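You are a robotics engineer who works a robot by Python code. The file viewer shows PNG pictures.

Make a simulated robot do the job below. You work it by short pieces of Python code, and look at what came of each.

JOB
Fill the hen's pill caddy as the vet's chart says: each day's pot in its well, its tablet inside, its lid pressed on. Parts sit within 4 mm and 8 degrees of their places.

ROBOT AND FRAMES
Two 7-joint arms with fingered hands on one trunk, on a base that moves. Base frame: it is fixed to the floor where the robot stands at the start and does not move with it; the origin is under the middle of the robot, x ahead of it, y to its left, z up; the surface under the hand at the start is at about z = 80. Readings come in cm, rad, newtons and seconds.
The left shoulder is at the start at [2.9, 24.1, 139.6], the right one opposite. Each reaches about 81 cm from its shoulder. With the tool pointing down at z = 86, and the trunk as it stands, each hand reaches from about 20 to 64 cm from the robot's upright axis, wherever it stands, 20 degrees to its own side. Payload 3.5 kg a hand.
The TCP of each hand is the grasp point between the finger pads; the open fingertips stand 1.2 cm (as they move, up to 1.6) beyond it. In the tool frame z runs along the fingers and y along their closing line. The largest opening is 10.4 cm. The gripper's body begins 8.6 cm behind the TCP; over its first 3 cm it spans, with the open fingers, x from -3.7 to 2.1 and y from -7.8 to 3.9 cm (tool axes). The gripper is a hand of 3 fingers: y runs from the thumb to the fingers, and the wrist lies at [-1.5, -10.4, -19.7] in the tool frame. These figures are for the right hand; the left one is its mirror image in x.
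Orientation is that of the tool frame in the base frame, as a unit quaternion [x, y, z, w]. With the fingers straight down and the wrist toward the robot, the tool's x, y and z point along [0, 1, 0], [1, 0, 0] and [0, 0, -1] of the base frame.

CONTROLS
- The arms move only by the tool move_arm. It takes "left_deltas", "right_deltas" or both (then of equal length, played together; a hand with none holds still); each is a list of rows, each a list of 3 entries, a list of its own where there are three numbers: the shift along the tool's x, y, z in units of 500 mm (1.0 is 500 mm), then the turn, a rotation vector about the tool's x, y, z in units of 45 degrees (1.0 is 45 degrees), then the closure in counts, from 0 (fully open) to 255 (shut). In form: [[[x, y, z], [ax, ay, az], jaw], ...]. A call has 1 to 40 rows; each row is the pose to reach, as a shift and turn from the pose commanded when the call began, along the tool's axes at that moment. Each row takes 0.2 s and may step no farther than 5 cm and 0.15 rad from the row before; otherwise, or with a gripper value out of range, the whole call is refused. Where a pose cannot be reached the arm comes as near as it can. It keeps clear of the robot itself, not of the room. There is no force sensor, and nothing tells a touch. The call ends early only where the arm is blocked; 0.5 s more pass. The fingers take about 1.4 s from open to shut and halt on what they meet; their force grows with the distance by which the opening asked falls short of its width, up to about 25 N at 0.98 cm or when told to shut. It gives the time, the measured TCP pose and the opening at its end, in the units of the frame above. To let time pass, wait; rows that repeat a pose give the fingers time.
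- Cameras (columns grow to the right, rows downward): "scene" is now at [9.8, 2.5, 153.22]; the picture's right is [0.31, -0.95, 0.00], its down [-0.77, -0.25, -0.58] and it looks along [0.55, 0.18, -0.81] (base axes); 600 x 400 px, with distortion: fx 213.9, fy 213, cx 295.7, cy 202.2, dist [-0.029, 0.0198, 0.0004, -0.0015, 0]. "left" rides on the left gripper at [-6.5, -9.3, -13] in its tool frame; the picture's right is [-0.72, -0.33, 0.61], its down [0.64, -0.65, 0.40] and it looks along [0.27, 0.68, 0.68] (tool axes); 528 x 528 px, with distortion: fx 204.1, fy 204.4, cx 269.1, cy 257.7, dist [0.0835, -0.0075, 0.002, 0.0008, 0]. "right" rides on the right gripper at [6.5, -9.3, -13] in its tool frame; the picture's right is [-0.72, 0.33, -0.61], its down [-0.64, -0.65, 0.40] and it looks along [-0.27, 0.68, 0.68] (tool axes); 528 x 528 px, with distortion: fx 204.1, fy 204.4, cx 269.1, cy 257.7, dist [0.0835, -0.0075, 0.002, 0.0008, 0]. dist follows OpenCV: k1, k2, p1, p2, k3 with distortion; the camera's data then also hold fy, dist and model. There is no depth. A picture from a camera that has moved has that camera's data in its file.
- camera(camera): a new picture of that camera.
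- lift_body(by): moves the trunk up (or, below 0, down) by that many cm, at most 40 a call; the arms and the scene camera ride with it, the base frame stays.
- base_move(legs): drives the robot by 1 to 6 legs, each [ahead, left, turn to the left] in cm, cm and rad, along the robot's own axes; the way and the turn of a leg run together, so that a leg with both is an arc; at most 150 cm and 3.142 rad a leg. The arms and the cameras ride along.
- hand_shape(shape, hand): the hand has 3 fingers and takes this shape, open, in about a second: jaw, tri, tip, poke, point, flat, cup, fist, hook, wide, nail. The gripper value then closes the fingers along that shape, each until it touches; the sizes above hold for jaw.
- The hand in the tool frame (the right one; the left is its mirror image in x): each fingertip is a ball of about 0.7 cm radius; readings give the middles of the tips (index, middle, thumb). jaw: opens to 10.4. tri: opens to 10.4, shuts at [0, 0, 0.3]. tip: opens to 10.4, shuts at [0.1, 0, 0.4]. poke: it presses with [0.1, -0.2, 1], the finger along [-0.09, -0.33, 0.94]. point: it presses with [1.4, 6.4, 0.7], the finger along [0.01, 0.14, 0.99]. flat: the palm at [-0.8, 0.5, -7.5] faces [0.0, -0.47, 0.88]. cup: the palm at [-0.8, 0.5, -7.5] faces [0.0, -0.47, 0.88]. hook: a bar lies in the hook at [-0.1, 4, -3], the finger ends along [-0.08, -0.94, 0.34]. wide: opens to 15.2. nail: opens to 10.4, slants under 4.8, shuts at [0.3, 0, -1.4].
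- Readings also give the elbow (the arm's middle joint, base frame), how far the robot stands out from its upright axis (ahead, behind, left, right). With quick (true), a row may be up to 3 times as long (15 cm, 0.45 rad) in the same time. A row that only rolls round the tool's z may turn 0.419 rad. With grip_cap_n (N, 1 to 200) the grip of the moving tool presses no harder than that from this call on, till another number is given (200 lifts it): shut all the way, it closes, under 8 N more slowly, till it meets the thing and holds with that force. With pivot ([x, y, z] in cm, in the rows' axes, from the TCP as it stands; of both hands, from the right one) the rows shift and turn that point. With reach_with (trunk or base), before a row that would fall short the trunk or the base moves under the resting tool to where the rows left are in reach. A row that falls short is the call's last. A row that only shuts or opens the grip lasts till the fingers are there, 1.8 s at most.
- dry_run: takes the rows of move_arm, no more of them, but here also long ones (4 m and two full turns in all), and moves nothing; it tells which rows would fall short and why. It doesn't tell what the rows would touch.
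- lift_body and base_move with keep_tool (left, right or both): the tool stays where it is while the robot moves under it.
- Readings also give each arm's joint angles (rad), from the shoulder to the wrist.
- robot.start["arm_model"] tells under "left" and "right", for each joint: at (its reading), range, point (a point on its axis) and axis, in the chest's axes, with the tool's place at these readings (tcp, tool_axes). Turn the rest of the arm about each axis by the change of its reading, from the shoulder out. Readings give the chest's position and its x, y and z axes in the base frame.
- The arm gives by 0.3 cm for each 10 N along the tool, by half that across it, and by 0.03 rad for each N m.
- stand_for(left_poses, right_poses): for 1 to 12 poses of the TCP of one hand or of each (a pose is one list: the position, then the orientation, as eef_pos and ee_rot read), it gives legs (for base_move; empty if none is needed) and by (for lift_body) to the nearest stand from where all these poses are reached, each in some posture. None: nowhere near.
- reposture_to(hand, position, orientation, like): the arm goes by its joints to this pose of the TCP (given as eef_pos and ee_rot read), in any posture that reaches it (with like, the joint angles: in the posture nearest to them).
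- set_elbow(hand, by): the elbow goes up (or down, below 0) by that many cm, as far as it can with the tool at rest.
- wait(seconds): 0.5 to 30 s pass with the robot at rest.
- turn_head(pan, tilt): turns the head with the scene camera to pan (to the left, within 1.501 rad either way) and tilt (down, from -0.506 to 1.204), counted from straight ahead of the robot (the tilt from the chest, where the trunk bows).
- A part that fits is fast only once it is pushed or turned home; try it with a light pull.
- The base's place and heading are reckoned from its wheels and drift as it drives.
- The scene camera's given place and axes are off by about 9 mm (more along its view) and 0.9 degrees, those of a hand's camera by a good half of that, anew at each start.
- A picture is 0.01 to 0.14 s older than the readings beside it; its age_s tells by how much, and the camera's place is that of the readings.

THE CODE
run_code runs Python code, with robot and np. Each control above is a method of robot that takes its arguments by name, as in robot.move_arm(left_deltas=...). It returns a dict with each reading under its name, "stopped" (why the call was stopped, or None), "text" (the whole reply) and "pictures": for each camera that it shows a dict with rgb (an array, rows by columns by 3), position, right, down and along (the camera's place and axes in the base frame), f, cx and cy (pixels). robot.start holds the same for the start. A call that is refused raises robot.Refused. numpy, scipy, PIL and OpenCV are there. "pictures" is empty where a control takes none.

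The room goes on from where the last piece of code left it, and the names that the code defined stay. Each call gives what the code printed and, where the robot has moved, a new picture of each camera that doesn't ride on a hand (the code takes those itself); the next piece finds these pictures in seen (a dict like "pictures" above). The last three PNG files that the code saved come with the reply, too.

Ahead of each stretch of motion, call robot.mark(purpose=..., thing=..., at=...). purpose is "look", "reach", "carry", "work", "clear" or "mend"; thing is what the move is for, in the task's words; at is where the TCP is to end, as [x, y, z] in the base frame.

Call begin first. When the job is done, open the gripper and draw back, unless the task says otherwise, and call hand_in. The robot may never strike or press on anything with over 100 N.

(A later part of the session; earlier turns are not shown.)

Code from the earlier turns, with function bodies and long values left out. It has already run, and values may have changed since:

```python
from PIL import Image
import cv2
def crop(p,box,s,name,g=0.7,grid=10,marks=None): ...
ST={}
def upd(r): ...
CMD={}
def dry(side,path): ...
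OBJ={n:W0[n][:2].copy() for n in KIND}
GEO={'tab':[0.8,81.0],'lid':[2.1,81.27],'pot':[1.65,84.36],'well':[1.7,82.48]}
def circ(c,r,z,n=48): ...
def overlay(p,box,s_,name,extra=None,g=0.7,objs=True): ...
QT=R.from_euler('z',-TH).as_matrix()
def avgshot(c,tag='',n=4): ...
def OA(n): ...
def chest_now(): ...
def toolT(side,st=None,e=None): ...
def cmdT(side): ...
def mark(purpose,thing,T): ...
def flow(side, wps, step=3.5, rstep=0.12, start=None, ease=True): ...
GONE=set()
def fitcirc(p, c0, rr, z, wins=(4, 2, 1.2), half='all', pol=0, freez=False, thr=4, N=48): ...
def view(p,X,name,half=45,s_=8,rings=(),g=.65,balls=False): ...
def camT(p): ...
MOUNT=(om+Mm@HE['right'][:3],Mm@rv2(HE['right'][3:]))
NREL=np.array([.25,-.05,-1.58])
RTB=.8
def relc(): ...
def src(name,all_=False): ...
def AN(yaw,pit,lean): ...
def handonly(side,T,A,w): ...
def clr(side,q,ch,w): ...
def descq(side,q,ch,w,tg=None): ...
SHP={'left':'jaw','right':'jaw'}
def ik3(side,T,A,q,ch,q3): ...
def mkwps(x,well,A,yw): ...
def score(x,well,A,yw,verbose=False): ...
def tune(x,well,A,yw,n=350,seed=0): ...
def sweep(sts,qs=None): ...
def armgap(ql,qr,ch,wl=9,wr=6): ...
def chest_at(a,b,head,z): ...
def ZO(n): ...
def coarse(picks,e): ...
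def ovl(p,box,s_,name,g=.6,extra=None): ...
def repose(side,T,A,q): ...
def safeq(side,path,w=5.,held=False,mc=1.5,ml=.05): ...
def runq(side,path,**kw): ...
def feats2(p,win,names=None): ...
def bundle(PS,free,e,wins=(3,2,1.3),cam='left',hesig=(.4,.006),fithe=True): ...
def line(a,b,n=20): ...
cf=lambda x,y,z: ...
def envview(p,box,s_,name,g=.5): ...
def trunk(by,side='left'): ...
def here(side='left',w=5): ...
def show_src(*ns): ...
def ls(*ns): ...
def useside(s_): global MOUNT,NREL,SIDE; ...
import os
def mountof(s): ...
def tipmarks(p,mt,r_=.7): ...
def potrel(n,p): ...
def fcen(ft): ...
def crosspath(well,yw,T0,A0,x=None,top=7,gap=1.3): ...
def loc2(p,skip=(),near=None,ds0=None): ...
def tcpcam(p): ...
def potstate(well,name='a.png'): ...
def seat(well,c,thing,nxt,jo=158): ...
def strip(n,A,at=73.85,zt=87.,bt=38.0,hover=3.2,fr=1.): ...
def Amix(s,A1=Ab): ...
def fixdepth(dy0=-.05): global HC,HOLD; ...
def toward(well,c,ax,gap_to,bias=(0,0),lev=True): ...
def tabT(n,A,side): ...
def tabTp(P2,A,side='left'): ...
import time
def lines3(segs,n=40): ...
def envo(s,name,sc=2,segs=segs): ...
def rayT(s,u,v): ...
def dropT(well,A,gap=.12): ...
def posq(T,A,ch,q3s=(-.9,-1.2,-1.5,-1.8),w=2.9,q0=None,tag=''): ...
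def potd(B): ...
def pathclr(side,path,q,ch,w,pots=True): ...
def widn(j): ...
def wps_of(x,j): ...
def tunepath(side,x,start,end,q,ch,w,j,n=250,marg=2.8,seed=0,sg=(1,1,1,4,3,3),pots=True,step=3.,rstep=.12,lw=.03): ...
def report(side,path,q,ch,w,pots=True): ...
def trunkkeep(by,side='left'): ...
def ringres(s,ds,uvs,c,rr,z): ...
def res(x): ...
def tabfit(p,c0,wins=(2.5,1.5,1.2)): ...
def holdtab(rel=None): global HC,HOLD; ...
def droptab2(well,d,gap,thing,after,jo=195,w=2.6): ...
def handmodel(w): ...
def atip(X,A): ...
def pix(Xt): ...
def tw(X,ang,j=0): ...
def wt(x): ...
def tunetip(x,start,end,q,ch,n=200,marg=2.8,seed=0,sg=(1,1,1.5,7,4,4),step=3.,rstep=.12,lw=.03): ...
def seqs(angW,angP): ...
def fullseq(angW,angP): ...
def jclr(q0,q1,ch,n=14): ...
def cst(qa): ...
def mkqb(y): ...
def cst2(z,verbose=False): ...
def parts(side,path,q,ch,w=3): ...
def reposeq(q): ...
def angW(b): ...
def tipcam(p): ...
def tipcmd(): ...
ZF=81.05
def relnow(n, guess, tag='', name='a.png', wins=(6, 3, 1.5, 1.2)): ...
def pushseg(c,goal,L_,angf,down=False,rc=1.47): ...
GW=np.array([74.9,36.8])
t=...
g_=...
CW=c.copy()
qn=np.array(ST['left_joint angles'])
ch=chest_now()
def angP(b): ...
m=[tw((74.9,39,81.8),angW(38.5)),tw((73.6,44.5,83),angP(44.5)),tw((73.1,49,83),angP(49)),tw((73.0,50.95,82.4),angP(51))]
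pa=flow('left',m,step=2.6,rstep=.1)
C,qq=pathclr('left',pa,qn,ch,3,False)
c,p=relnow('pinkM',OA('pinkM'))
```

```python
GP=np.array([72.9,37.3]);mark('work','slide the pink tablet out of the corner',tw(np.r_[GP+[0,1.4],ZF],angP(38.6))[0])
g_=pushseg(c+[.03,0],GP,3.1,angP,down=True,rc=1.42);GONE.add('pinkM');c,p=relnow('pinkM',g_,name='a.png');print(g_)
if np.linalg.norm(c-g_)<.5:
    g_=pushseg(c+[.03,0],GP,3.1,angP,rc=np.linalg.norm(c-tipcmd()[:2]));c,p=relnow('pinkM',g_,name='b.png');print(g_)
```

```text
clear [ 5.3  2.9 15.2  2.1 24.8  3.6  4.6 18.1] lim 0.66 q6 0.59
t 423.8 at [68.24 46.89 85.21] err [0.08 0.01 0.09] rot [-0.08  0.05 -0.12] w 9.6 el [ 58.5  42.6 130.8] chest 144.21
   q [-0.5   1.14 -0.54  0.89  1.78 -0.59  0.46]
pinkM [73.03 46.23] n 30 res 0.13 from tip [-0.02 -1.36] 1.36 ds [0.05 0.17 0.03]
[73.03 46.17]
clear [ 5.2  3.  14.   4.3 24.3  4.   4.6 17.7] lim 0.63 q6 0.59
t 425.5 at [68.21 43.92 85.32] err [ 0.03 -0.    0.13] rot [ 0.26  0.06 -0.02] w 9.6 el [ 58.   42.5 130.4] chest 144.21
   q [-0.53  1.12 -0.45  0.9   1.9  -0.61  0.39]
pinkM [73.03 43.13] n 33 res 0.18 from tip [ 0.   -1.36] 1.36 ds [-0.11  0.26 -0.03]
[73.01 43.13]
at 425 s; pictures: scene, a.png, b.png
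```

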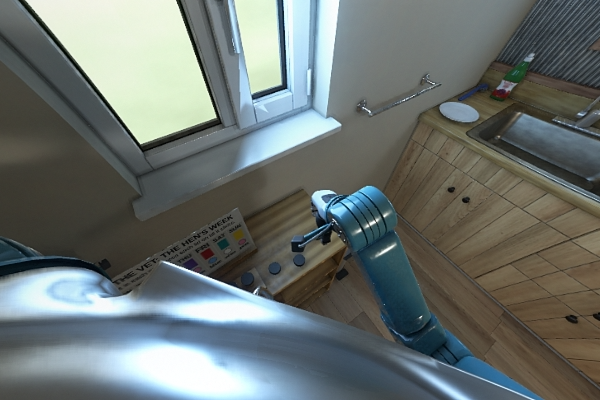

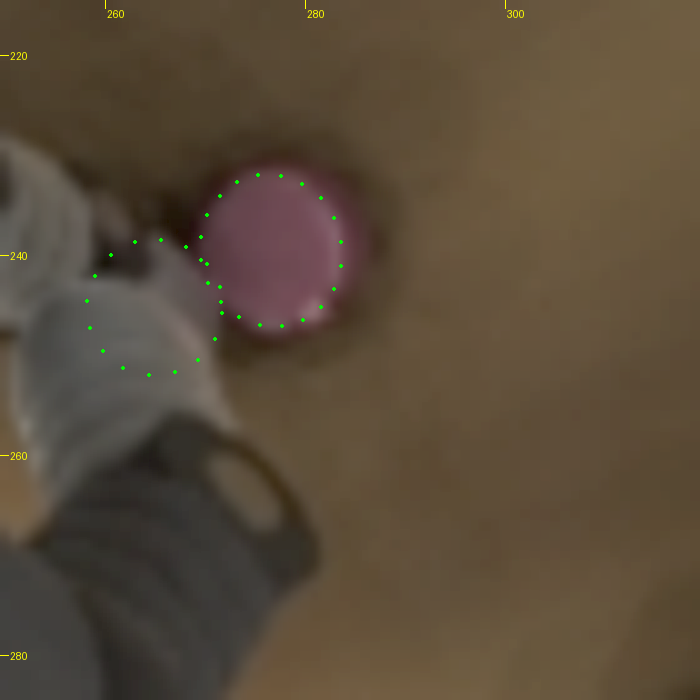

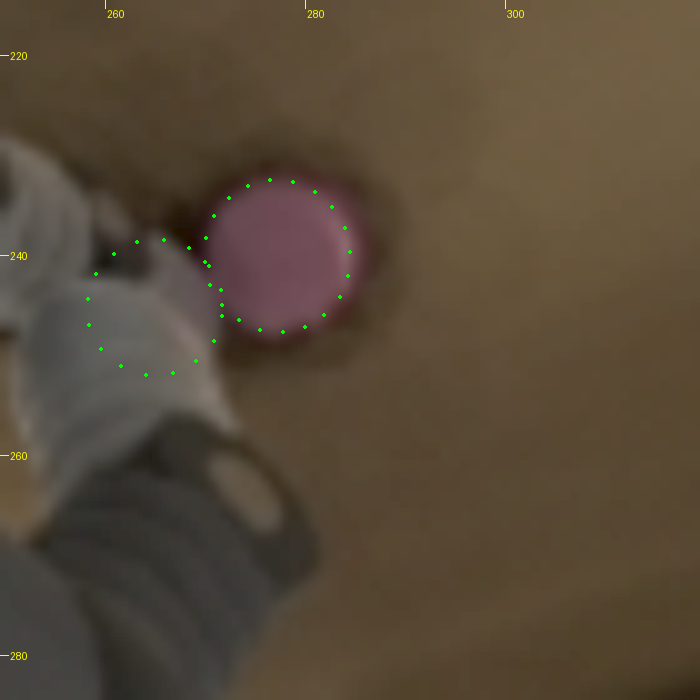

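```python
g_=pushseg(c+[.05,0],GP,3.0,angP,rc=1.36);c,p=relnow('pinkM',g_,name='a.png');print(g_)
if np.linalg.norm(c-g_)<.6:
    g_=pushseg(c+[.05,0],GP,3.2,angP,rc=1.36);c,p=relnow('pinkM',g_,name='b.png');print(g_)
    overlay(p,(230,170,350,290),6,'c.png',extra=circ(CW,.77,80.88,20)@QT,objs=False,g=.6)
```

```text
clear [ 5.2  3.  12.5  4.7 24.1  4.1  4.5 17.6] lim 0.63 q6 0.62
t 426.9 at [68.32 41.1  85.23] err [ 0.07  0.02 -0.05] rot [ 0.08  0.13 -0.23] w 9.6 el [ 57.6  42.5 130.4] chest 144.21
   q [-0.53  1.1  -0.41  0.92  1.95 -0.64  0.36]
pinkM [73.05 40.12] n 33 res 0.22 from tip [ 0.02 -1.37] 1.37 ds [-0.04  0.33 -0.05]
[72.99 40.13]
clear [ 5.2  2.8 11.2  5.1 23.7  4.   4.2 17.5] lim 0.64 q6 0.65
t 428.3 at [68.23 38.42 85.4 ] err [-0.06  0.04  0.03] rot [-0.18 -0.12 -0.15] w 9.6 el [ 57.6  42.4 129.2] chest 144.21
   q [-0.52  1.08 -0.37  0.93  1.99 -0.67  0.34]
pinkM [73.01 37.27] n 34 res 0.17 from tip [ 0.02 -1.38] 1.38 ds [-0.08  0.26 -0.06]
[72.9 37.3]
at 428 s; pictures: scene, a.png, b.png, c.png
```

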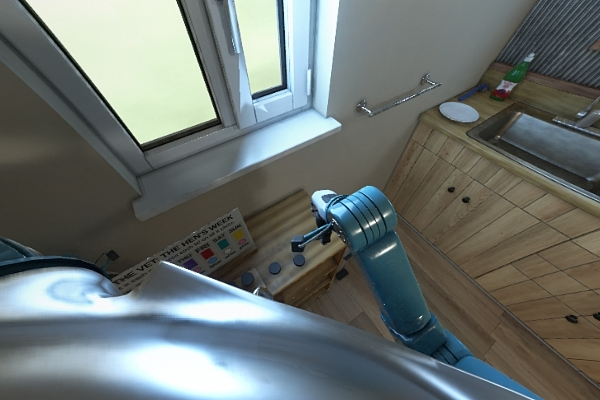

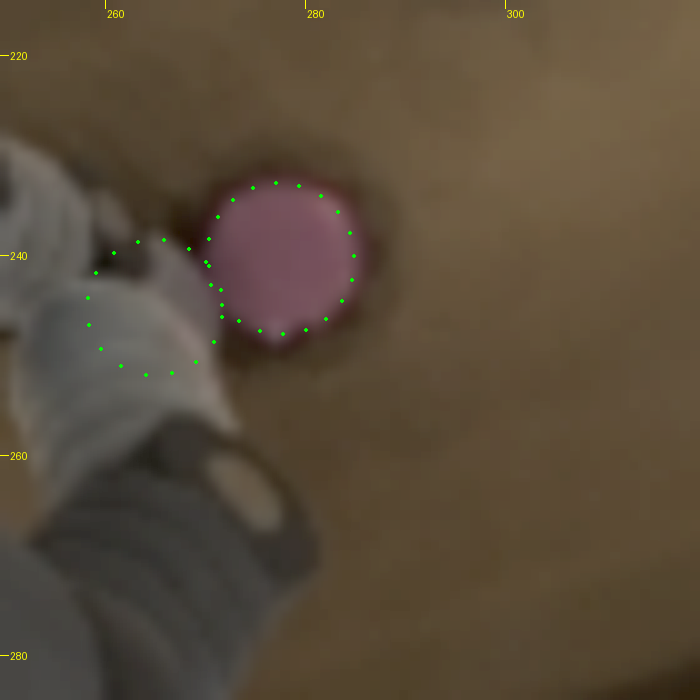

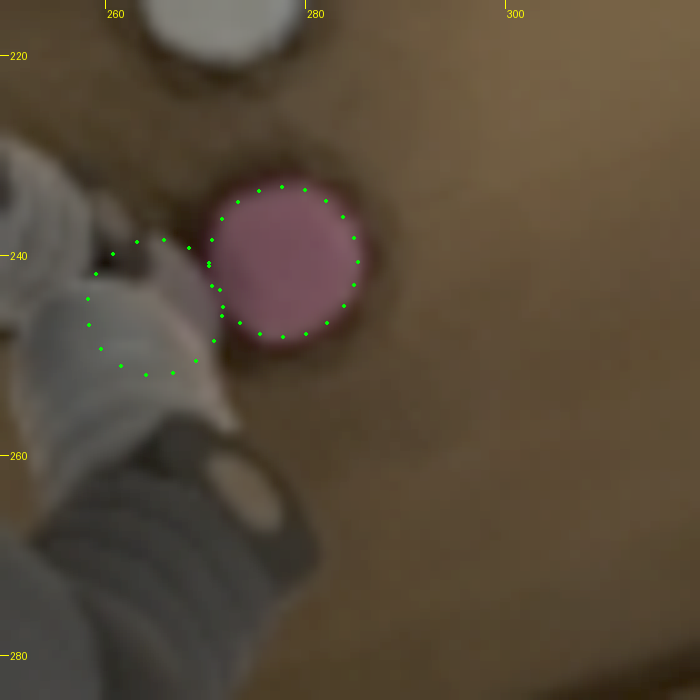

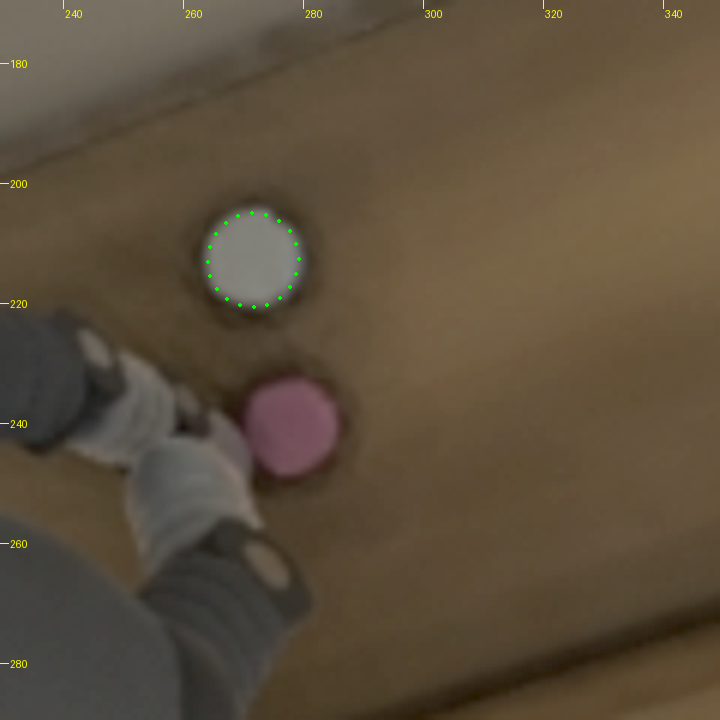

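```python
OBJ['pinkM']=(QT.T@np.r_[c+[0,-.15],0])[:2];GONE.discard('pinkM')
Ap=AN(-97.5,1,10);Tp=tabTp(OA('pinkM'),Ap);print(Tp)
qn=np.array(ST['left_joint angles']);ch=chest_now();up=flow('left',[tw((73.0,39.2,82),angP(39)),tw((73.0,41,86.5),(18,-42,3))],step=2.2,rstep=.1);C,qq=pathclr('left',up,qn,ch,3,False);qu=qq[-1];print(qu.round(2),C.min(0).round(1))
def mkq2(y): return ik3('left',y[:3],AN(*y[3:6]),np.array([-.3,1.5,-1.2,1.3,.7,.8,0.]),ch,y[6])
def cst3(z,verbose=False,two=True):
    qb,e=mkq2(z[7:]);qa=z[:7] if two else (qu+qb)/2;C=np.r_[jclr(qu,qa,ch,10),jclr(qa,qb,ch,12)];v=np.maximum(0,3.3-C[:,:8])
    c_=(v.max(0)**2).sum()*2+(v**2).sum()*.15+np.linalg.norm(qa-qu)+np.linalg.norm(qb-qa)+100*max(0,qa[3]-2.35)+e*100+20*max(0,-1.0-min(qa[0],qb[0]))
    c_+=.04*np.linalg.norm(z[7:9]-Tp[:2])**2+.02*(z[9]-92)+.002*np.sum((z[10:13]-[-97.5,1,10])**2)+5*max(0,abs(z[13]+1.3)-.2)
    if verbose: print(qa.round(2),qb.round(2),C[:,:8].min(0).round(1));print(C[:,[1,3,5,8,9,10]].round(1).T)
    return c_
for two in(False,True):
    z=np.r_[-.75,1.75,-.9,1.6,1.3,.2,.4, 73,37,99,-97,0,10,-1.2];sg=np.r_[np.full(7,.15*two),.6,.8,1.5,4,3,3,.08];b=cst3(z,two=two);rng=np.random.default_rng(1);t0=time.time();N=700 if two else 300
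    for i in range(N):
        y=z+sg*(1-.85*i/N)*rng.normal(size=14)*(rng.random(14)<.35);c_=cst3(y,two=two)
        if c_<b: z,b=y,c_
    print(two,z[7:].round(1),b,time.time()-t0);cst3(z,True,two)
    if not two: z1=z.copy()
```

```text
[73.52 36.98 79.37]
[-0.86  1.36 -0.33  1.25  2.04 -0.5   0.48] [ 6.3  2.8  9.8  4.8 24.7  4.1  4.8 17.9  9.   3.5  5.   5. ]
False [ 73.4  35.9  99.2 -84.  -25.4  18.4  -1.3] 6.744724321080557 13.608211517333984
[-0.44  1.59 -0.83  1.55  2.24 -0.14 -0.54] [-0.02  1.81 -1.34  1.86  2.44  0.21 -1.56] [10.7  2.5  7.   5.4 23.6  3.1  6.4 20.5]
[[ 2.8  2.7  2.7  2.6  2.5  2.5  2.6  2.7  2.8  3.   3.   3.2  3.3  3.5
   3.7  3.9  4.1  4.4  4.6  4.7  4.7  4.8]
 [ 5.4  6.2  6.8  7.2  7.5  7.9  8.2  8.4  8.7  8.9  8.9  9.   9.1  9.2
   9.3  9.3  9.3  9.2  9.2  9.1  9.   8.8]
 [ 4.1  4.2  3.7  3.3  3.1  3.1  3.3  3.6  3.8  3.7  3.7  3.6  3.5  3.4
   3.3  3.2  3.1  3.1  3.1  3.1  3.1  3.1]
 [73.  73.1 73.2 73.1 73.1 73.  72.9 72.8 72.7 72.7 72.7 72.6 72.6 72.5
  72.5 72.5 72.5 72.5 72.6 72.6 72.6 72.6]
 [41.  38.8 36.8 35.1 33.5 32.1 31.  30.  29.3 28.7 28.7 28.4 28.1 28.
  28.  28.1 28.2 28.5 28.8 29.3 29.8 30.3]
 [86.5 86.6 86.9 87.2 87.6 88.  88.5 89.1 89.7 90.3 90.3 90.8 91.3 91.8
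  92.3 92.9 93.4 94.  94.5 95.1 95.6 96.2]]
True [ 73.5  36.5  98.9 -88.6  -3.2  17.6  -1.1] 3.6162820282817902 30.268394708633423
[-0.78  1.78 -0.91  1.55  1.67 -0.15  0.67] [-0.6   1.74 -1.1   1.57  1.32  0.83 -0.36] [10.7  2.8  9.6  3.4 21.2  3.2  6.4 20.5]
[[ 2.8  2.8  2.8  3.   3.1  3.3  3.5  3.8  4.   4.3  4.3  3.8  3.4  3.2
   3.1  3.1  3.2  3.5  3.9  4.3  4.6  4.9]
 [ 5.4  6.   6.6  7.1  7.6  7.3  6.4  5.4  4.4  3.4  3.4  4.7  6.   6.2
   6.   5.9  5.8  5.7  5.6  5.5  5.5  5.4]
 [ 4.1  4.   3.9  3.5  3.2  3.2  3.5  3.4  3.3  3.3  3.3  3.3  3.4  3.6
   3.7  3.8  3.8  3.8  3.7  3.6  3.5  3.2]
 [73.  72.8 72.6 72.5 72.3 72.2 72.  71.9 71.7 71.5 71.5 72.2 72.7 73.2
  73.5 73.7 73.7 73.6 73.5 73.2 72.8 72.3]
 [41.  41.6 42.4 43.2 44.1 45.1 46.1 47.2 48.3 49.5 49.5 47.8 46.  44.2
  42.4 40.5 38.7 36.9 35.2 33.5 31.8 30.3]
 [86.5 86.8 87.2 87.8 88.4 89.2 90.2 91.2 92.4 93.8 93.8 93.4 93.3 93.3
  93.4 93.7 94.1 94.7 95.3 96.2 97.1 98.2]]
at 428 s; pictures: none, as the robot has not moved
```

```python
qb,e=mkq2(z1[7:]);S1=(z1[7:10],AN(*z1[10:13]),0);Hp=Tp+[0,0,9.]
x0=np.array([73.4,36.6,96,-92,-8,14.]);xo,b=tunepath('left',x0,S1,[(Hp,Ap,0)],qb,ch,3,0,n=80,marg=3.,sg=(.5,.6,1.5,4,4,3),pots=False);print(xo.round(1),b)
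dn=flow('left',wps_of(xo,0)+[(Hp,Ap,0)],start=S1,step=2.5,rstep=.08);C,qq=pathclr('left',dn,qb,ch,3,False);print(qq.round(2));parts('left',dn,qb,ch)
SHP['left']='nail';ch137=chest_at(19.33,9.59,-52.2,137)
for q3 in(-.8,-1.1,-1.4,-1.7): q,e=ik3('left',Tp,Ap,qq[-1],ch137,q3);print(descq('left',q,ch137,2.9),e<1e-3)
print(descq('left',qq[-1],ch,9.6));SHP['left']='point'
```

```text
[ 73.7  39.9  99.  -84.5 -11.2  25.8] 3.302187562923084
[[ 0.22  1.8  -1.58  1.83  2.16  0.22 -1.33]
 [ 0.41  1.81 -1.82  1.78  1.74  0.29 -0.96]
 [ 0.43  1.8  -1.91  1.73  1.55  0.43 -0.79]
 [ 0.41  1.77 -1.97  1.69  1.49  0.58 -0.73]
 [ 0.39  1.75 -1.97  1.62  1.35  0.64 -0.57]
 [ 0.36  1.69 -1.96  1.52  1.2   0.69 -0.4 ]
 [ 0.34  1.61 -1.96  1.39  1.09  0.76 -0.26]
 [ 0.32  1.51 -1.97  1.24  1.01  0.84 -0.15]
 [ 0.3   1.4  -1.99  1.08  0.97  0.92 -0.05]
 [ 0.28  1.29 -2.    0.91  0.95  1.    0.04]
 [ 0.27  1.24 -2.01  0.83  0.94  1.04  0.08]]
[('cam-chart', 2.3), ('wrist-wall', 2.5), ('palm-chart', 2.8), ('thumb-chart', 2.9), ('index-chart', 3.0), ('flange-wall', 3.2), ('wrist-lwall', 3.3), ('flange-chart', 3.9), ('cam-lwall', 4.0)] [ 0.27  1.24 -2.01  0.83  0.94  1.04  0.08]
ang [-98.   1.  10.] q [-0.32  1.1  -0.8   0.68  0.13  0.95  0.37] el [ 59.  41. 122.] [('forearm-chart', 0.3), ('wrist-wall', 2.3)] True
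ang [-98.   1.  10.] q [-0.2   1.14 -1.1   0.68  0.37  0.97  0.29] el [ 60.  40. 122.] [('forearm-chart', 0.7), ('wrist-wall', 2.3)] True
ang [-98.   1.  10.] q [-0.06  1.16 -1.4   0.68  0.58  1.    0.22] el [ 61.  39. 122.] [('forearm-chart', 1.1), ('wrist-wall', 2.4)] True
ang [-98.   1.  10.] q [ 0.08  1.16 -1.7   0.68  0.77  1.03  0.16] el [ 61.  38. 122.] [('forearm-chart', 1.4), ('wrist-wall', 2.4)] True
ang [-97.   1.  10.] q [ 0.27  1.24 -2.01  0.83  0.94  1.04  0.08] el [ 63.  38. 132.] [('cam-chart', 2.3), ('wrist-wall', 2.5)]
at 428 s; pictures: none, as the robot has not moved
```

```python
SHP['left']='nail';qs0=np.array([0,1.3,-1.5,1.,.7,.9,.1])
for n,lns in(('pinkM',(6,10,13)),('w2',(11,14,17))):
  for zc in(135,132,129,126):
    ch_=chest_at(19.33,9.59,-52.2,zc)
    for q3 in(-1.1,-1.5,-1.9):
        out=[]
        for ln in lns:
            for yw in(-100,-97.5,-95,-92.5,-90,-87.5):
                for pit in(-1,1,3):
                    A=AN(yw,pit,ln);q,e=ik3('left',tabTp(OA(n),A),A,qs0,ch_,q3);D,nm,_,_,pts,B=clr('left',q,ch_,2.9);big=np.isin(nm,['forearm','elbow','upper']);m=min(D[~big].min(),D[big].min()-.4)
                    out.append((round(m-.02*ln,2),ln,yw,pit,round(D[~big].min(),1),round(D[big].min(),1),q.round(2)))
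        out.sort(key=lambda a:-a[0]);print(n,zc,q3,*out[0])
SHP['left']='point'
```

```text
pinkM 135 -1.1 1.42 6 -95 -1 1.6 1.9 [-0.24  1.26 -1.1   0.87  0.39  0.88  0.36]
pinkM 135 -1.5 1.69 6 -92.5 -1 2.0 2.2 [-0.    1.29 -1.5   0.89  0.66  0.9   0.27]
pinkM 135 -1.9 1.91 10 -100 -1 2.1 2.5 [ 0.25  1.28 -1.9   0.88  0.84  0.98  0.07]
pinkM 132 -1.1 1.83 6 -92.5 -1 2.0 2.4 [-0.33  1.4  -1.1   1.07  0.59  0.84  0.26]
pinkM 132 -1.5 1.96 6 -92.5 1 2.1 2.5 [-0.03  1.39 -1.5   1.02  0.73  0.93  0.21]
pinkM 132 -1.9 2.1 6 -92.5 1 2.2 2.8 [ 0.27  1.39 -1.9   1.02  0.86  0.98  0.16]
pinkM 129 -1.1 2.06 6 -92.5 1 2.2 2.7 [-0.41  1.5  -1.1   1.16  0.72  0.91  0.18]
pinkM 129 -1.5 2.13 10 -97.5 -1 2.6 2.7 [-0.04  1.53 -1.5   1.21  0.79  0.89  0.02]
pinkM 129 -1.9 2.2 10 -97.5 -1 2.6 2.8 [ 0.33  1.53 -1.9   1.21  0.82  0.9   0.01]
pinkM 126 -1.1 2.42 10 -97.5 -1 2.6 3.1 [-0.51  1.64 -1.1   1.33  0.89  0.93 -0.04]
pinkM 126 -1.5 2.34 10 -97.5 -1 2.6 2.9 [-0.07  1.63 -1.5   1.33  0.83  0.9  -0.02]
pinkM 126 -1.9 2.24 10 -97.5 1 2.6 2.8 [ 0.35  1.61 -1.9   1.29  0.8   0.95  0.01]
w2 135 -1.1 1.23 14 -92.5 -1 1.6 1.9 [-0.24  1.26 -1.1   0.87  0.56  0.83  0.2 ]
w2 135 -1.5 1.5 14 -90 -1 1.8 2.2 [ 0.    1.29 -1.5   0.9   0.84  0.85  0.1 ]
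w2 135 -1.9 1.69 17 -95 -1 2.1 2.4 [ 0.24  1.27 -1.9   0.88  1.02  0.95 -0.05]
w2 132 -1.1 1.52 17 -95 -1 2.1 2.3 [-0.32  1.39 -1.1   1.06  0.76  0.83 -0.  ]
w2 132 -1.5 1.73 17 -95 -1 2.1 2.6 [-0.02  1.41 -1.5   1.06  0.89  0.87 -0.06]
w2 132 -1.9 1.73 17 -95 -1 2.1 2.9 [ 0.29  1.4  -1.9   1.06  1.    0.92 -0.1 ]
w2 129 -1.1 1.73 17 -95 -1 2.1 2.8 [-0.4   1.51 -1.1   1.2   0.89  0.86 -0.09]
w2 129 -1.5 1.73 17 -95 -1 2.1 3.0 [-0.03  1.52 -1.5   1.2   0.94  0.88 -0.11]
w2 129 -1.9 1.73 17 -95 -1 2.1 3.1 [ 0.33  1.51 -1.9   1.2   0.98  0.9  -0.12]
w2 126 -1.1 1.73 17 -95 -1 2.1 3.3 [-0.49  1.63 -1.1   1.31  1.02  0.92 -0.16]
w2 126 -1.5 1.73 17 -95 -1 2.1 3.2 [-0.06  1.62 -1.5   1.31  0.98  0.9  -0.14]
w2 126 -1.9 1.73 17 -95 -1 2.1 3.1 [ 0.38  1.62 -1.9   1.31  0.94  0.88 -0.12]
at 428 s; pictures: none, as the robot has not moved
```

```python
mark('reach','pink tablet for MON',Tp)
assert dry('left',up).startswith('every');runq('left',up)
q_=np.array(ST['left_joint angles']);y=z1[7:].copy();y[6]=-1.25;qb,e=mkq2(y);C=jclr(q_,qb,chest_now(),22);print(qb.round(2),C[:,:8].min(0).round(1));assert C[:,:8].min()>2.2
SHP['left']='nail';print(descq('left',qb,chest_now(),9.6));SHP['left']='point'
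repose('left',y[:3],AN(*y[3:6]),qb);here()
```

```text
t 429.6 at [68.2  40.79 90.83] err [ 0.   -0.08  0.1 ] rot [-0.04 -0.33  0.16] w 9.6 el [ 61.1  42.9 137.6] chest 143.95
   q [-0.87  1.39 -0.34  1.26  2.08 -0.47  0.47]
[-0.14  1.82 -1.25  1.86  2.36  0.23 -1.45] [10.7  2.5  7.1  5.7 23.6  2.9  6.5 20.6]
ang [-84. -25.  17.] q [-0.14  1.82 -1.25  1.86  2.36  0.23 -1.45] el [ 65.  39. 148.] [('palm-chart', 3.0), ('middle-wall', 4.7)]
t 432.1 at [73.4  35.93 99.31] err [0.04 0.04 0.08] rot [-0.13  0.03 -0.08] q [-0.192, 1.82, -1.215, 1.854, 2.311, 0.241, -1.389] el [ 65.   39.  148.8] chest 144.25
[('palm-chart', 3.1), ('thumb-chart', 3.3), ('index-chart', 3.3), ('middle-wall', 4.7), ('palm-wall', 5.7), ('flange-wall', 5.9)]
at 432 s; pictures: scene
```

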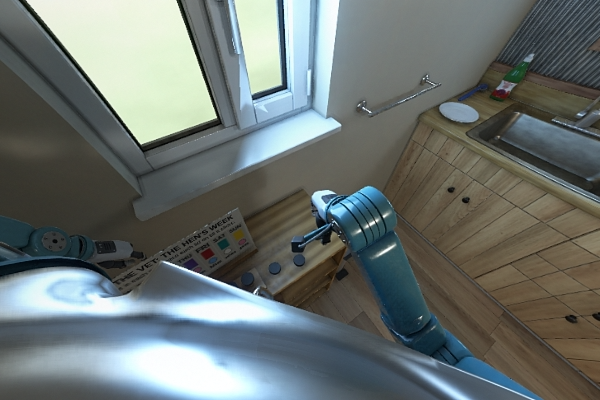

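```python
Ap=AN(-96,1,10);Tp=tabTp(OA('pinkM'),Ap);Hp=Tp+[0,.1,17.];qn=np.array(ST['left_joint angles']);ch=chest_now()
dn=flow('left',[(np.array([73.6,37.2,98.3]),AN(-88,-11,18),0),(Hp,Ap,0)],step=2.5,rstep=.08);C,qq=pathclr('left',dn,qn,ch,3,False);print(qq.round(2)[[0,3,-1]]);parts('left',dn,qn,ch)
SHP['left']='nail';ch132=chest_at(19.33,9.59,-52.2,132);print(descq('left',qq[-1],ch,9.6))
for q3 in(-1.2,-1.6): q,e=ik3('left',Hp-[0,0,12],Ap,qq[-1],ch132,q3);print(descq('left',q,ch132,9.6))
for zc in(144,138,132): print('right',descq('right',np.array(ST['right_joint angles']),chest_at(19.33,9.59,-52.2,zc),6),toolT('right')[0])
SHP['left']='point';assert C[:,:8].min()>2 and dry('left',dn).startswith('every')
runq('left',dn)
r=upd(robot.hand_shape(shape='nail',hand='left'));CMD['left'][2]=0;SHP['left']='nail';print(ST['left_fingertips']);here()
```

```text
[[ 0.    1.8  -1.4   1.82  2.03  0.23 -1.16]
 [ 0.09  1.74 -1.62  1.62  1.21  0.54 -0.38]
 [ 0.01  1.57 -1.59  1.25  0.78  0.9   0.07]]
[('wrist-wall', 2.8), ('palm-chart', 3.1), ('index-chart', 3.3), ('thumb-chart', 3.3), ('flange-wall', 3.3), ('wrist-lwall', 3.4), ('cam-chart', 3.7), ('palm-wall', 4.4), ('cam-lwall', 4.6)] [ 0.01  1.57 -1.59  1.25  0.78  0.9   0.07]
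ang [-96.   1.  10.] q [ 0.01  1.57 -1.59  1.25  0.78  0.9   0.07] el [ 64.  41. 141.] [('wrist-wall', 2.8), ('wrist-lwall', 3.4)]
ang [-96.   1.  10.] q [-0.38  1.58 -1.2   1.26  0.83  0.93  0.02] el [ 65.  40. 129.] [('cam-chart', 2.3), ('wrist-wall', 2.9)]
ang [-96.   1.  10.] q [ 0.03  1.58 -1.6   1.26  0.82  0.92  0.03] el [ 65.  40. 129.] [('cam-chart', 2.3), ('wrist-wall', 2.9)]
right ang [-26.  -1.  -0.] q [ 0.33 -0.1  -0.87  2.11 -0.09 -1.81  0.4 ] el [ 13. -13. 116.] [('index-sill', 24.4), ('tip-chart', 25.7)] [ 44.05 -13.84 114.83]
right ang [-26.  -1.   0.] q [ 0.33 -0.1  -0.87  2.11 -0.09 -1.81  0.4 ] el [ 13. -13. 110.] [('index-chart', 23.5), ('index-sill', 23.8)] [ 44.05 -13.84 114.83]
right ang [-26.  -3.   1.] q [ 0.33 -0.1  -0.87  2.11 -0.09 -1.81  0.4 ] el [ 13. -13. 104.] [('index-chart', 22.4), ('index-sill', 24.4)] [ 44.05 -13.84 114.83]
t 434.2 at [73.55 37.08 96.37] err [ 0.03 -0.01 -0.  ] rot [-0.14  0.17  0.02] w 9.6 el [ 63.9  40.5 141.3] chest 144.25
   q [-0.04  1.57 -1.53  1.25  0.78  0.9   0.07]
[[-0.05, 5.82, 0.25], [0.88, -0.38, -4.72], [-0.15, -5.42, 0.31]]
[('wrist-wall', 2.8), ('flange-wall', 3.2), ('wrist-lwall', 3.5), ('cam-chart', 3.7), ('index-chart', 3.9), ('palm-chart', 4.0)]
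at 435 s; pictures: scene
```

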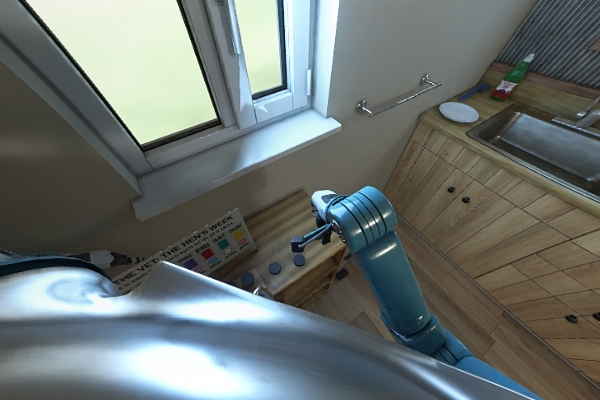

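```python
print({k:v for k,v in ST.items() if 'stand' in k or 'out' in k})
trunk(-12.2);here();here('right');print({k:v for k,v in ST.items() if 'stand' in k or 'out' in k})
Hq=Tp+[0,0,1.7];T,A=cmdT('left');pa=[(T+(Hq-T)*s,Ap,j) for s,j in((.15,60),(.4,120),(.7,170),(.9,185),(1,185))]
C,qq=report('left',pa,np.array(ST['left_joint angles']),chest_now(),2.9,False);assert C[:,:8].min()>1.4 and dry('left',pa).startswith('every');runq('left',pa);here()
def tabsee(n,name='a.png',others=()):
    p=avgshot('left',n+' at',4);loc2(p,skip=[n],near=OA(n));f_=fitcirc(p,OA(n),*GEO['tab'],wins=(5,2.5,1.2));o,M=camT(p)
    rel=MOUNT[0]+MOUNT[1]@(M.T@(f_[0]-o));T,A=cmdT('left');print(n,f_,'in tool',rel,'G',T+A@(rel-NREL),'tcp by cam - cmd',tcpcam(p)-T,ST['left_fingertips'])
    view(p,f_[0],name,half=45,s_=8,rings=[(f_[0][:2],RTB,80.88),(f_[0][:2],RTB,80.16)]+[(OA(m),RTB,80.88) for m in others]);return p,f_[0],rel
p,c,rel=tabsee('pinkM',others=['w2']);print(Tp);envview(p,(0,0,528,528),2,'b.png')
```

```text
{'stands out': [40.4, 24.0, 71.7, 30.0], 'left hand out of reach, approached as far as the arm can': 'row 1', "right joints allow a turn about the tool's z of": [0.349, -4.189], 'right hand out of reach, approached as far as the arm can': 'row 8 (row 8: joint 3, 5 at its end (1 is at the shoulder); short by 0.2 cm and 0.122 rad)', "left joints allow a turn about the tool's z of": [3.665, -1.92]}
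trunk 2.0 s moved [ -0.11   0.06 -12.08] rot [0. 0. 0.] at [73.46 37.15 84.29] q [-0.2   1.58 -1.39  1.26  0.83  0.93  0.02] el [ 64.9  39.4 129.1] chest [ 20.64   7.84 131.83]
[('cam-chart', 2.4), ('wrist-wall', 2.9), ('flange-wall', 3.3), ('wrist-lwall', 3.5), ('wrist-chart', 3.7), ('forearm-chart', 4.1)]
[('index-chart', 22.6), ('index-table', 22.9), ('middle-table', 23.0), ('tip-chart', 23.3), ('thumb-table', 23.9), ('index-sill', 24.0)]
{'stands out': [40.4, 24.0, 71.6, 30.4], 'left hand out of reach, approached as far as the arm can': 'row 1', "right joints allow a turn about the tool's z of": [0.349, -4.189], 'right hand out of reach, approached as far as the arm can': 'row 8 (row 8: joint 3, 5 at its end (1 is at the shoulder); short by 0.2 cm and 0.122 rad)', "left joints allow a turn about the tool's z of": [3.665, -1.92]}
5 {'wall': (2.8, 4), 'lwall': (3.5, 0), 'chart': (2.0, 4), 'foot': (3.4, 4)} q [-0.17  1.47 -1.38  1.13  0.77  0.92  0.06]
t 439.3 at [73.44 36.98 80.88] err [-0.09 -0.02 -0.19] rot [0.07 0.15 0.15] w 3.39 el [ 64.1  39.7 125.8] chest 131.82
   q [-0.17  1.46 -1.37  1.13  0.77  0.92  0.07]
[('index-table', 2.1), ('thumb-table', 2.2), ('cam-chart', 2.4), ('forearm-chart', 2.6), ('wrist-wall', 2.9), ('middle-table', 3.2)]
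no features
pinkM (array([72.84, 37.5 , 80.88]), 39, 0.1) in tool [-0.69 -0.25 -0.14] G [73.36 37.19 79.57] tcp by cam - cmd [-0.    0.18 -0.2 ] [[-0.18, 2.34, -1.37], [1.06, -0.39, -4.72], [-0.11, -2.52, -1.42]]
[73.52 36.99 79.37]
at 439 s; pictures: scene, a.png, b.png
```

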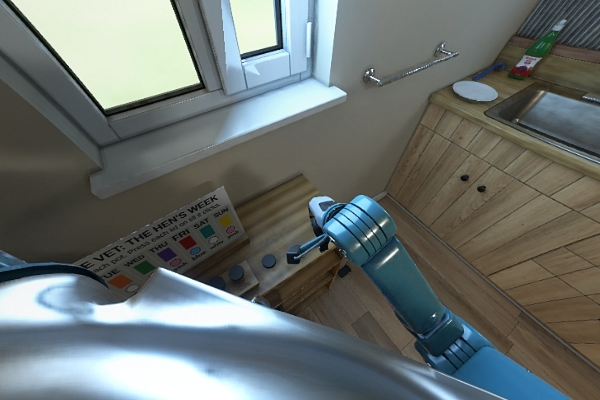

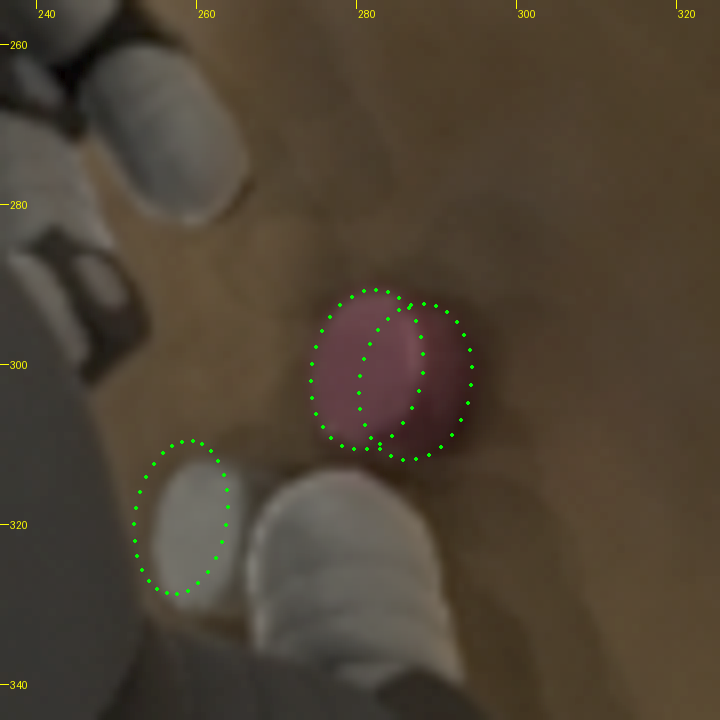

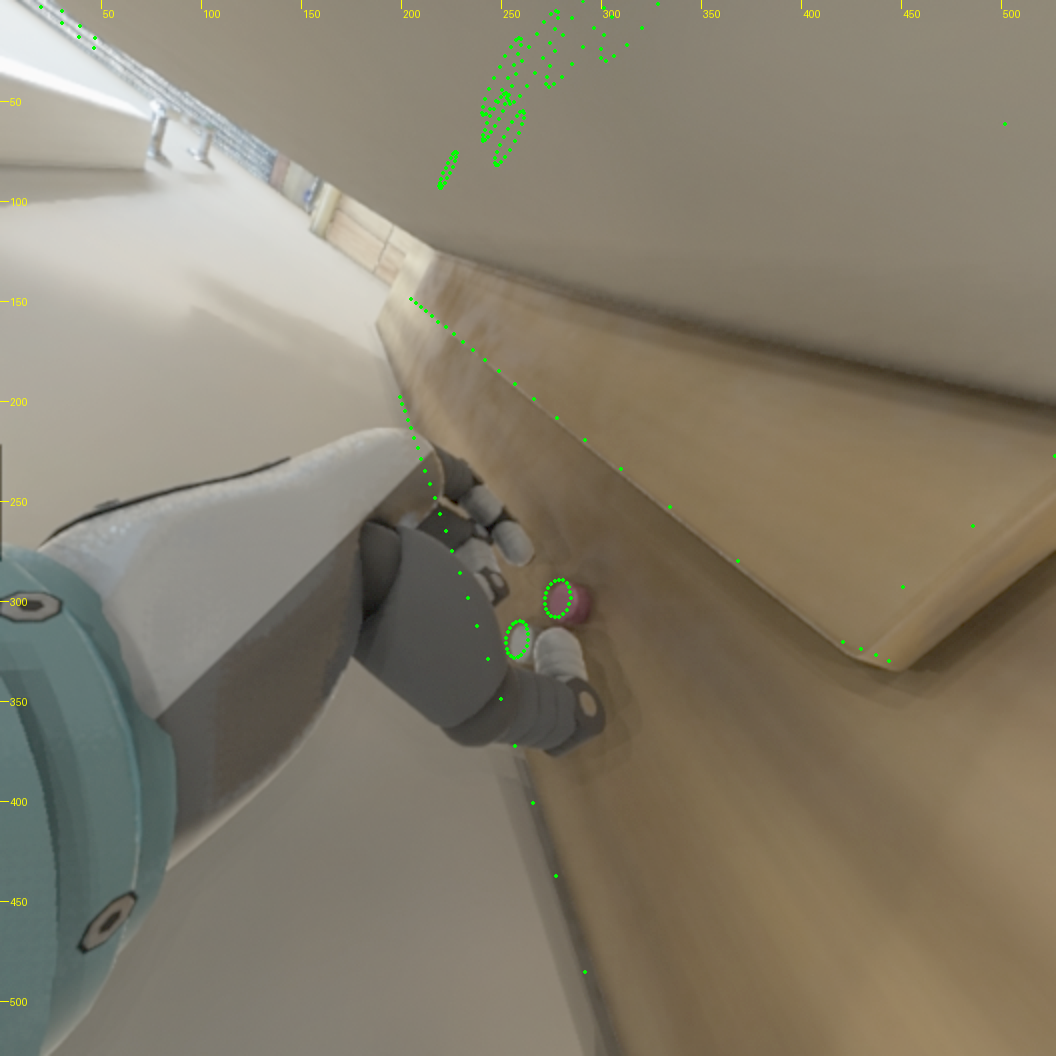

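```python
def pinch(n,G,thing,dest,lift=((0,0,.8),(0,0,1.6))):
    T,A=cmdT('left');mark('reach',thing,G)
    runq('left',[((T+G)/2+np.r_[(G-T)[:2]*.3,0],A,185),(G+[0,0,.2],A,185),(G,A,185),(G,A,255)],grip_cap_n=5);print(ST['left_fingertips'])
    pc=avgshot('left',n+' closed',3);crop(pc,(240,260,310,345),7,'a.png',g=.6)
    mark('carry',thing,dest)
    runq('left',[(G+np.array(l),A,255) for l in lift]);print(ST['left_fingertips'])
    p=avgshot('left',n+' lifted',4);crop(p,(240,260,310,345),7,'b.png',g=.6);GONE.add(n)
    c_=Image.new('RGB',(980,595));c_.paste(Image.open('a.png'),(0,0));c_.paste(Image.open('b.png'),(490,0));c_.save('c.png');os.remove('a.png');os.remove('b.png');return p
p=pinch('pinkM',Tp+[-.02,0,-.05],'pink tablet for MON',dropT('mon',AN(10,1,10)))
```

```text
t 440.8 at [73.63 36.95 79.29] err [ 0.13 -0.05 -0.03] rot [0.07 0.03 0.04] w 1.92 el [ 63.4  39.8 124. ] chest 131.82
   q [-0.16  1.4  -1.37  1.04  0.74  0.93  0.1 ]
[[-0.28, 1.43, -1.45], [0.77, -0.36, -4.67], [-0.19, -1.75, -1.55]]
t 441.7 at [73.46 36.88 80.78] err [-0.04 -0.11 -0.14] rot [-0.05  0.05  0.14] w 1.15 el [ 63.9  39.8 125.8] chest 131.82
   q [-0.17  1.46 -1.36  1.12  0.76  0.92  0.07]
[[-0.3, 1.17, -1.36], [0.77, -0.38, -5.15], [-0.23, -1.48, -1.5]]
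at 442 s; pictures: scene, c.png
```

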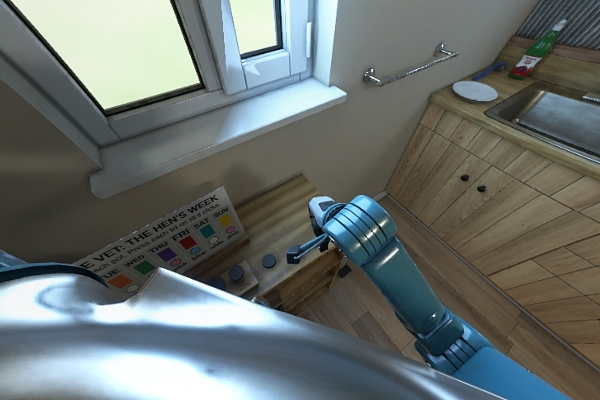

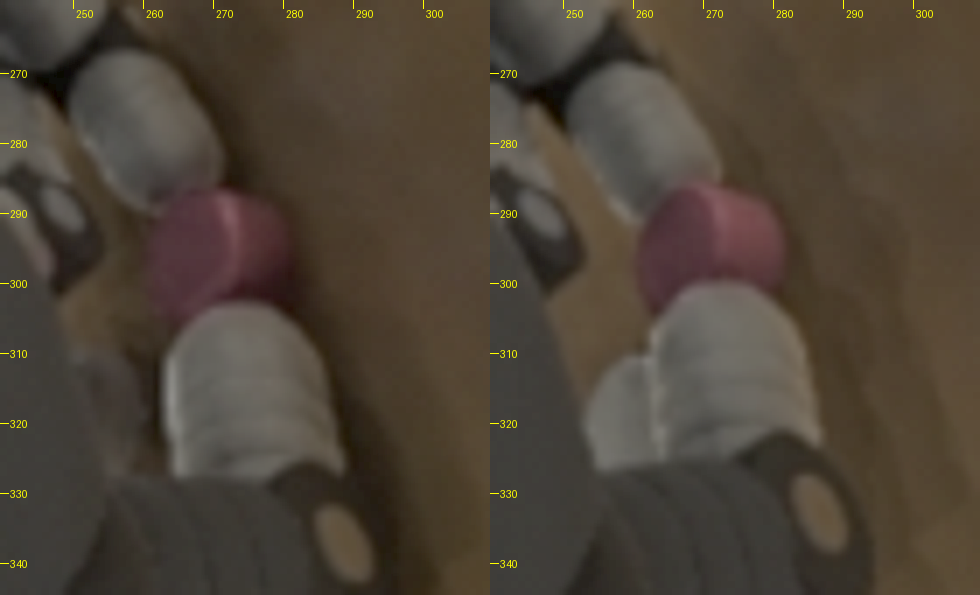

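```python
p0=p;upd(robot.wait(seconds=.8));p=avgshot('left','pink held',4);print(ST['left_gripper_width'],ST['left_fingertips'])
def shift2(p0,p1,box):
    a=cv2.resize(p0['g'][box[1]:box[3],box[0]:box[2]].astype(np.float32),None,fx=4,fy=4,interpolation=cv2.INTER_CUBIC);b=cv2.resize(p1['g'][box[1]-3:box[3]+3,box[0]-3:box[2]+3].astype(np.float32),None,fx=4,fy=4,interpolation=cv2.INTER_CUBIC)
    r=cv2.matchTemplate(b,a,cv2.TM_CCOEFF_NORMED);i=np.unravel_index(r.argmax(),r.shape);return (np.array(i[::-1])-12)/4,r.max()
print(shift2(p0,p,(258,284,284,300)));crop(p,(245,270,300,325),12,'a.png',g=.6)
```

```text
1.19 [[-0.3, 1.17, -1.36], [0.84, -0.46, -5.26], [-0.23, -1.48, -1.5]]
(array([0.5 , 0.25]), np.float32(0.9591988))
at 443 s; pictures: scene, a.png
```

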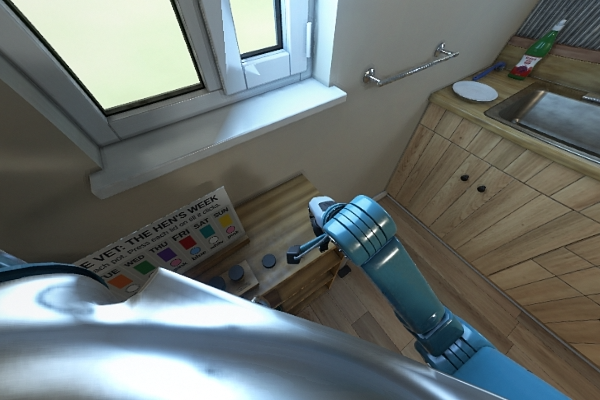

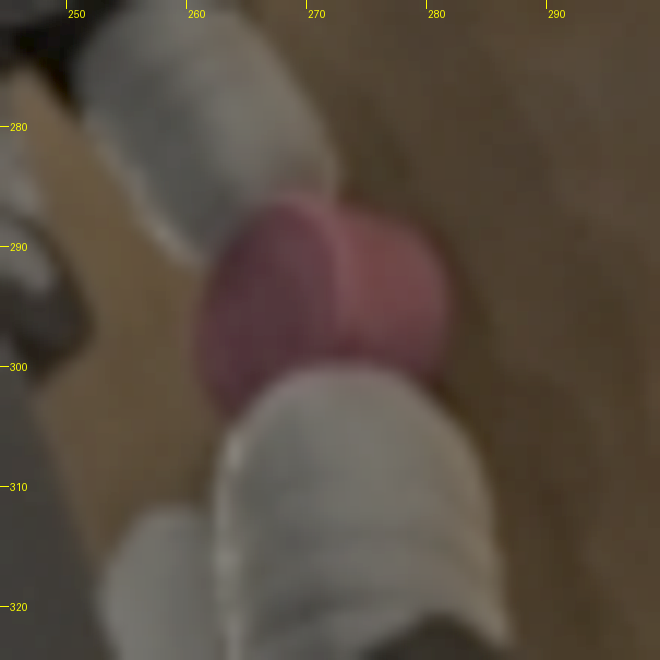

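```python
p1=p;upd(robot.wait(seconds=1.0));p=avgshot('left','pink held',6);print(ST['left_gripper_width'],ST['left_fingertips'])
for nm_,box in(('tablet',(258,284,284,299)),('top',(260,287,275,299)),('thumb',(262,300,290,345)),('index',(248,262,274,284)),('palm',(170,210,225,265))): print(nm_,shift2(p0,p1,box),shift2(p1,p,box))
c_=Image.new('RGB',(1320,440))
for i,pp in enumerate((p0,p1,p)): crop(pp,(250,275,290,315),11,'a.png',g=.6);c_.paste(Image.open('a.png'),(440*i,0))
os.remove('a.png');c_.save('b.png')
```

```text
1.19 [[-0.3, 1.17, -1.36], [0.84, -0.46, -5.26], [-0.23, -1.48, -1.5]]
tablet (array([0.5, 0.5]), np.float32(0.9627916)) (array([0., 0.]), np.float32(0.9977912))
top (array([0.5, 0.5]), np.float32(0.9595839)) (array([0., 0.]), np.float32(0.9963313))
thumb (array([0.25, 0.  ]), np.float32(0.98854685)) (array([0., 0.]), np.float32(0.999252))
index (array([0.25, 0.25]), np.float32(0.9922879)) (array([0., 0.]), np.float32(0.99930274))
palm (array([0., 0.]), np.float32(0.99914205)) (array([0., 0.]), np.float32(0.9998594))
at 444 s; pictures: scene, b.png
```

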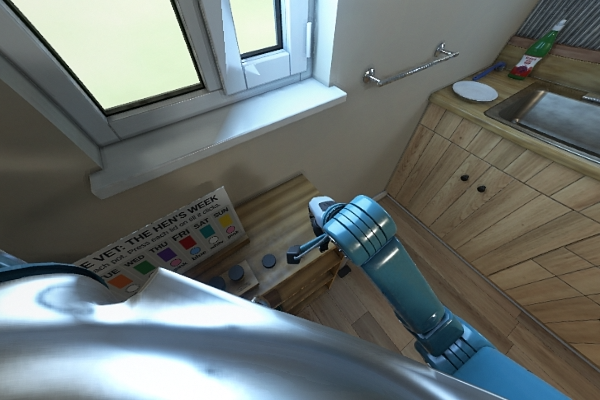

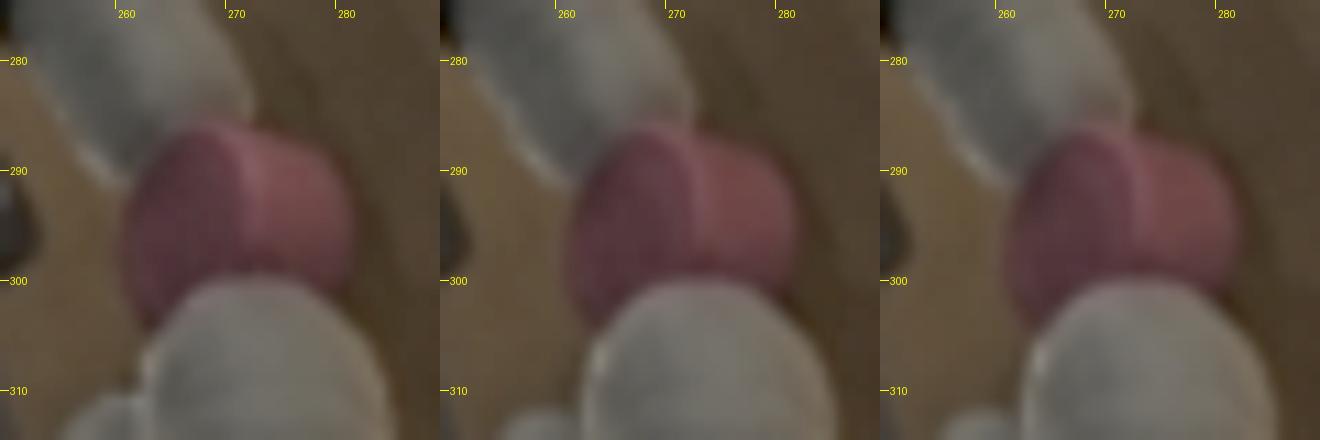

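```python
pheld=p;trunk(13);here(w=1.2);p=avgshot('left','pink up',4);print(shift2(pheld,p,(260,287,275,299)),ST['left_gripper_width'])
qn=np.array(ST['left_joint angles']);ch=chest_now();T,A=cmdT('left')
Ad=AN(6,1,10);Td=dropT('mon',Ad,.9)
x0=np.array([72.8,36.5,105,-96,2,12, 66,29,108,-90,12,12, 55,32,101,-60,12,12, 53.3,40.5,91,-10,4,12.]);t0=time.time()
xo,b=tunepath('left',x0,(T,A,255),[(Td+[0,0,1.5],Ad,255),(Td,Ad,255)],qn,ch,1.2,255,n=260,marg=2.7,sg=(1,1.3,1,5,3,3),pots=False,step=3.6);print(xo.reshape(-1,6).round(1),b,time.time()-t0)
pa=flow('left',wps_of(xo,255)+[(Td+[0,0,1.5],Ad,255),(Td,Ad,255)],step=3.6,rstep=.12);C,qq=report('left',pa,qn,ch,1.2);parts('left',pa,qn,ch,1.2);print(C[:,8].round(1))
```

```text
trunk 2.1 s moved [ 0.16  0.1  12.87] rot [-0.26 -0.31 -0.13] at [73.63 37.   93.65] q [-0.4   1.44 -1.08  1.11  0.66  0.87  0.13] el [ 62.6  41.4 138.6] chest [ 19.82   8.97 144.8 ]
[('cam-chart', 2.1), ('wrist-wall', 2.8), ('wrist-lwall', 3.3), ('flange-wall', 3.3), ('palm-chart', 4.1), ('index-chart', 4.3)]
(array([0.5 , 0.25]), np.float32(0.86938673)) 1.21
[[ 70.   32.5 105.8 -92.5   4.8  13.9]
 [ 65.4  29.6 108.2 -85.7  10.8   7.6]
 [ 55.5  33.9 101.6 -55.4  13.7  12. ]
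 [ 53.3  39.3  91.2  -6.7   4.    9.9]] 0.99 35.032031297683716
21 {'wall': (3.1, 0), 'lwall': (3.7, 0), 'knob': (2.8, 20), 'chart': (2.7, 0), 'pots': (0.5, 20), 'lim': (2.8, 20)} q [-0.43  1.08 -1.39  1.63  2.63  1.27 -0.26]
[('cam-chart', 2.7), ('wrist-knob', 2.8), ('wrist-wall', 3.1), ('index-chart', 3.2), ('tip-chart', 3.5), ('flange-wall', 3.5), ('thumb-chart', 3.6), ('wrist-lwall', 3.7), ('palm-chart', 3.8)] [-0.43  1.08 -1.39  1.63  2.63  1.27 -0.26]
[20.4 22.1 23.6 24.8 25.4 25.  23.6 21.7 19.6 17.7 16.  14.7 13.4 12.2
 10.9  9.5  8.   6.3  4.5  2.1  0.5]
at 446 s; pictures: scene
```

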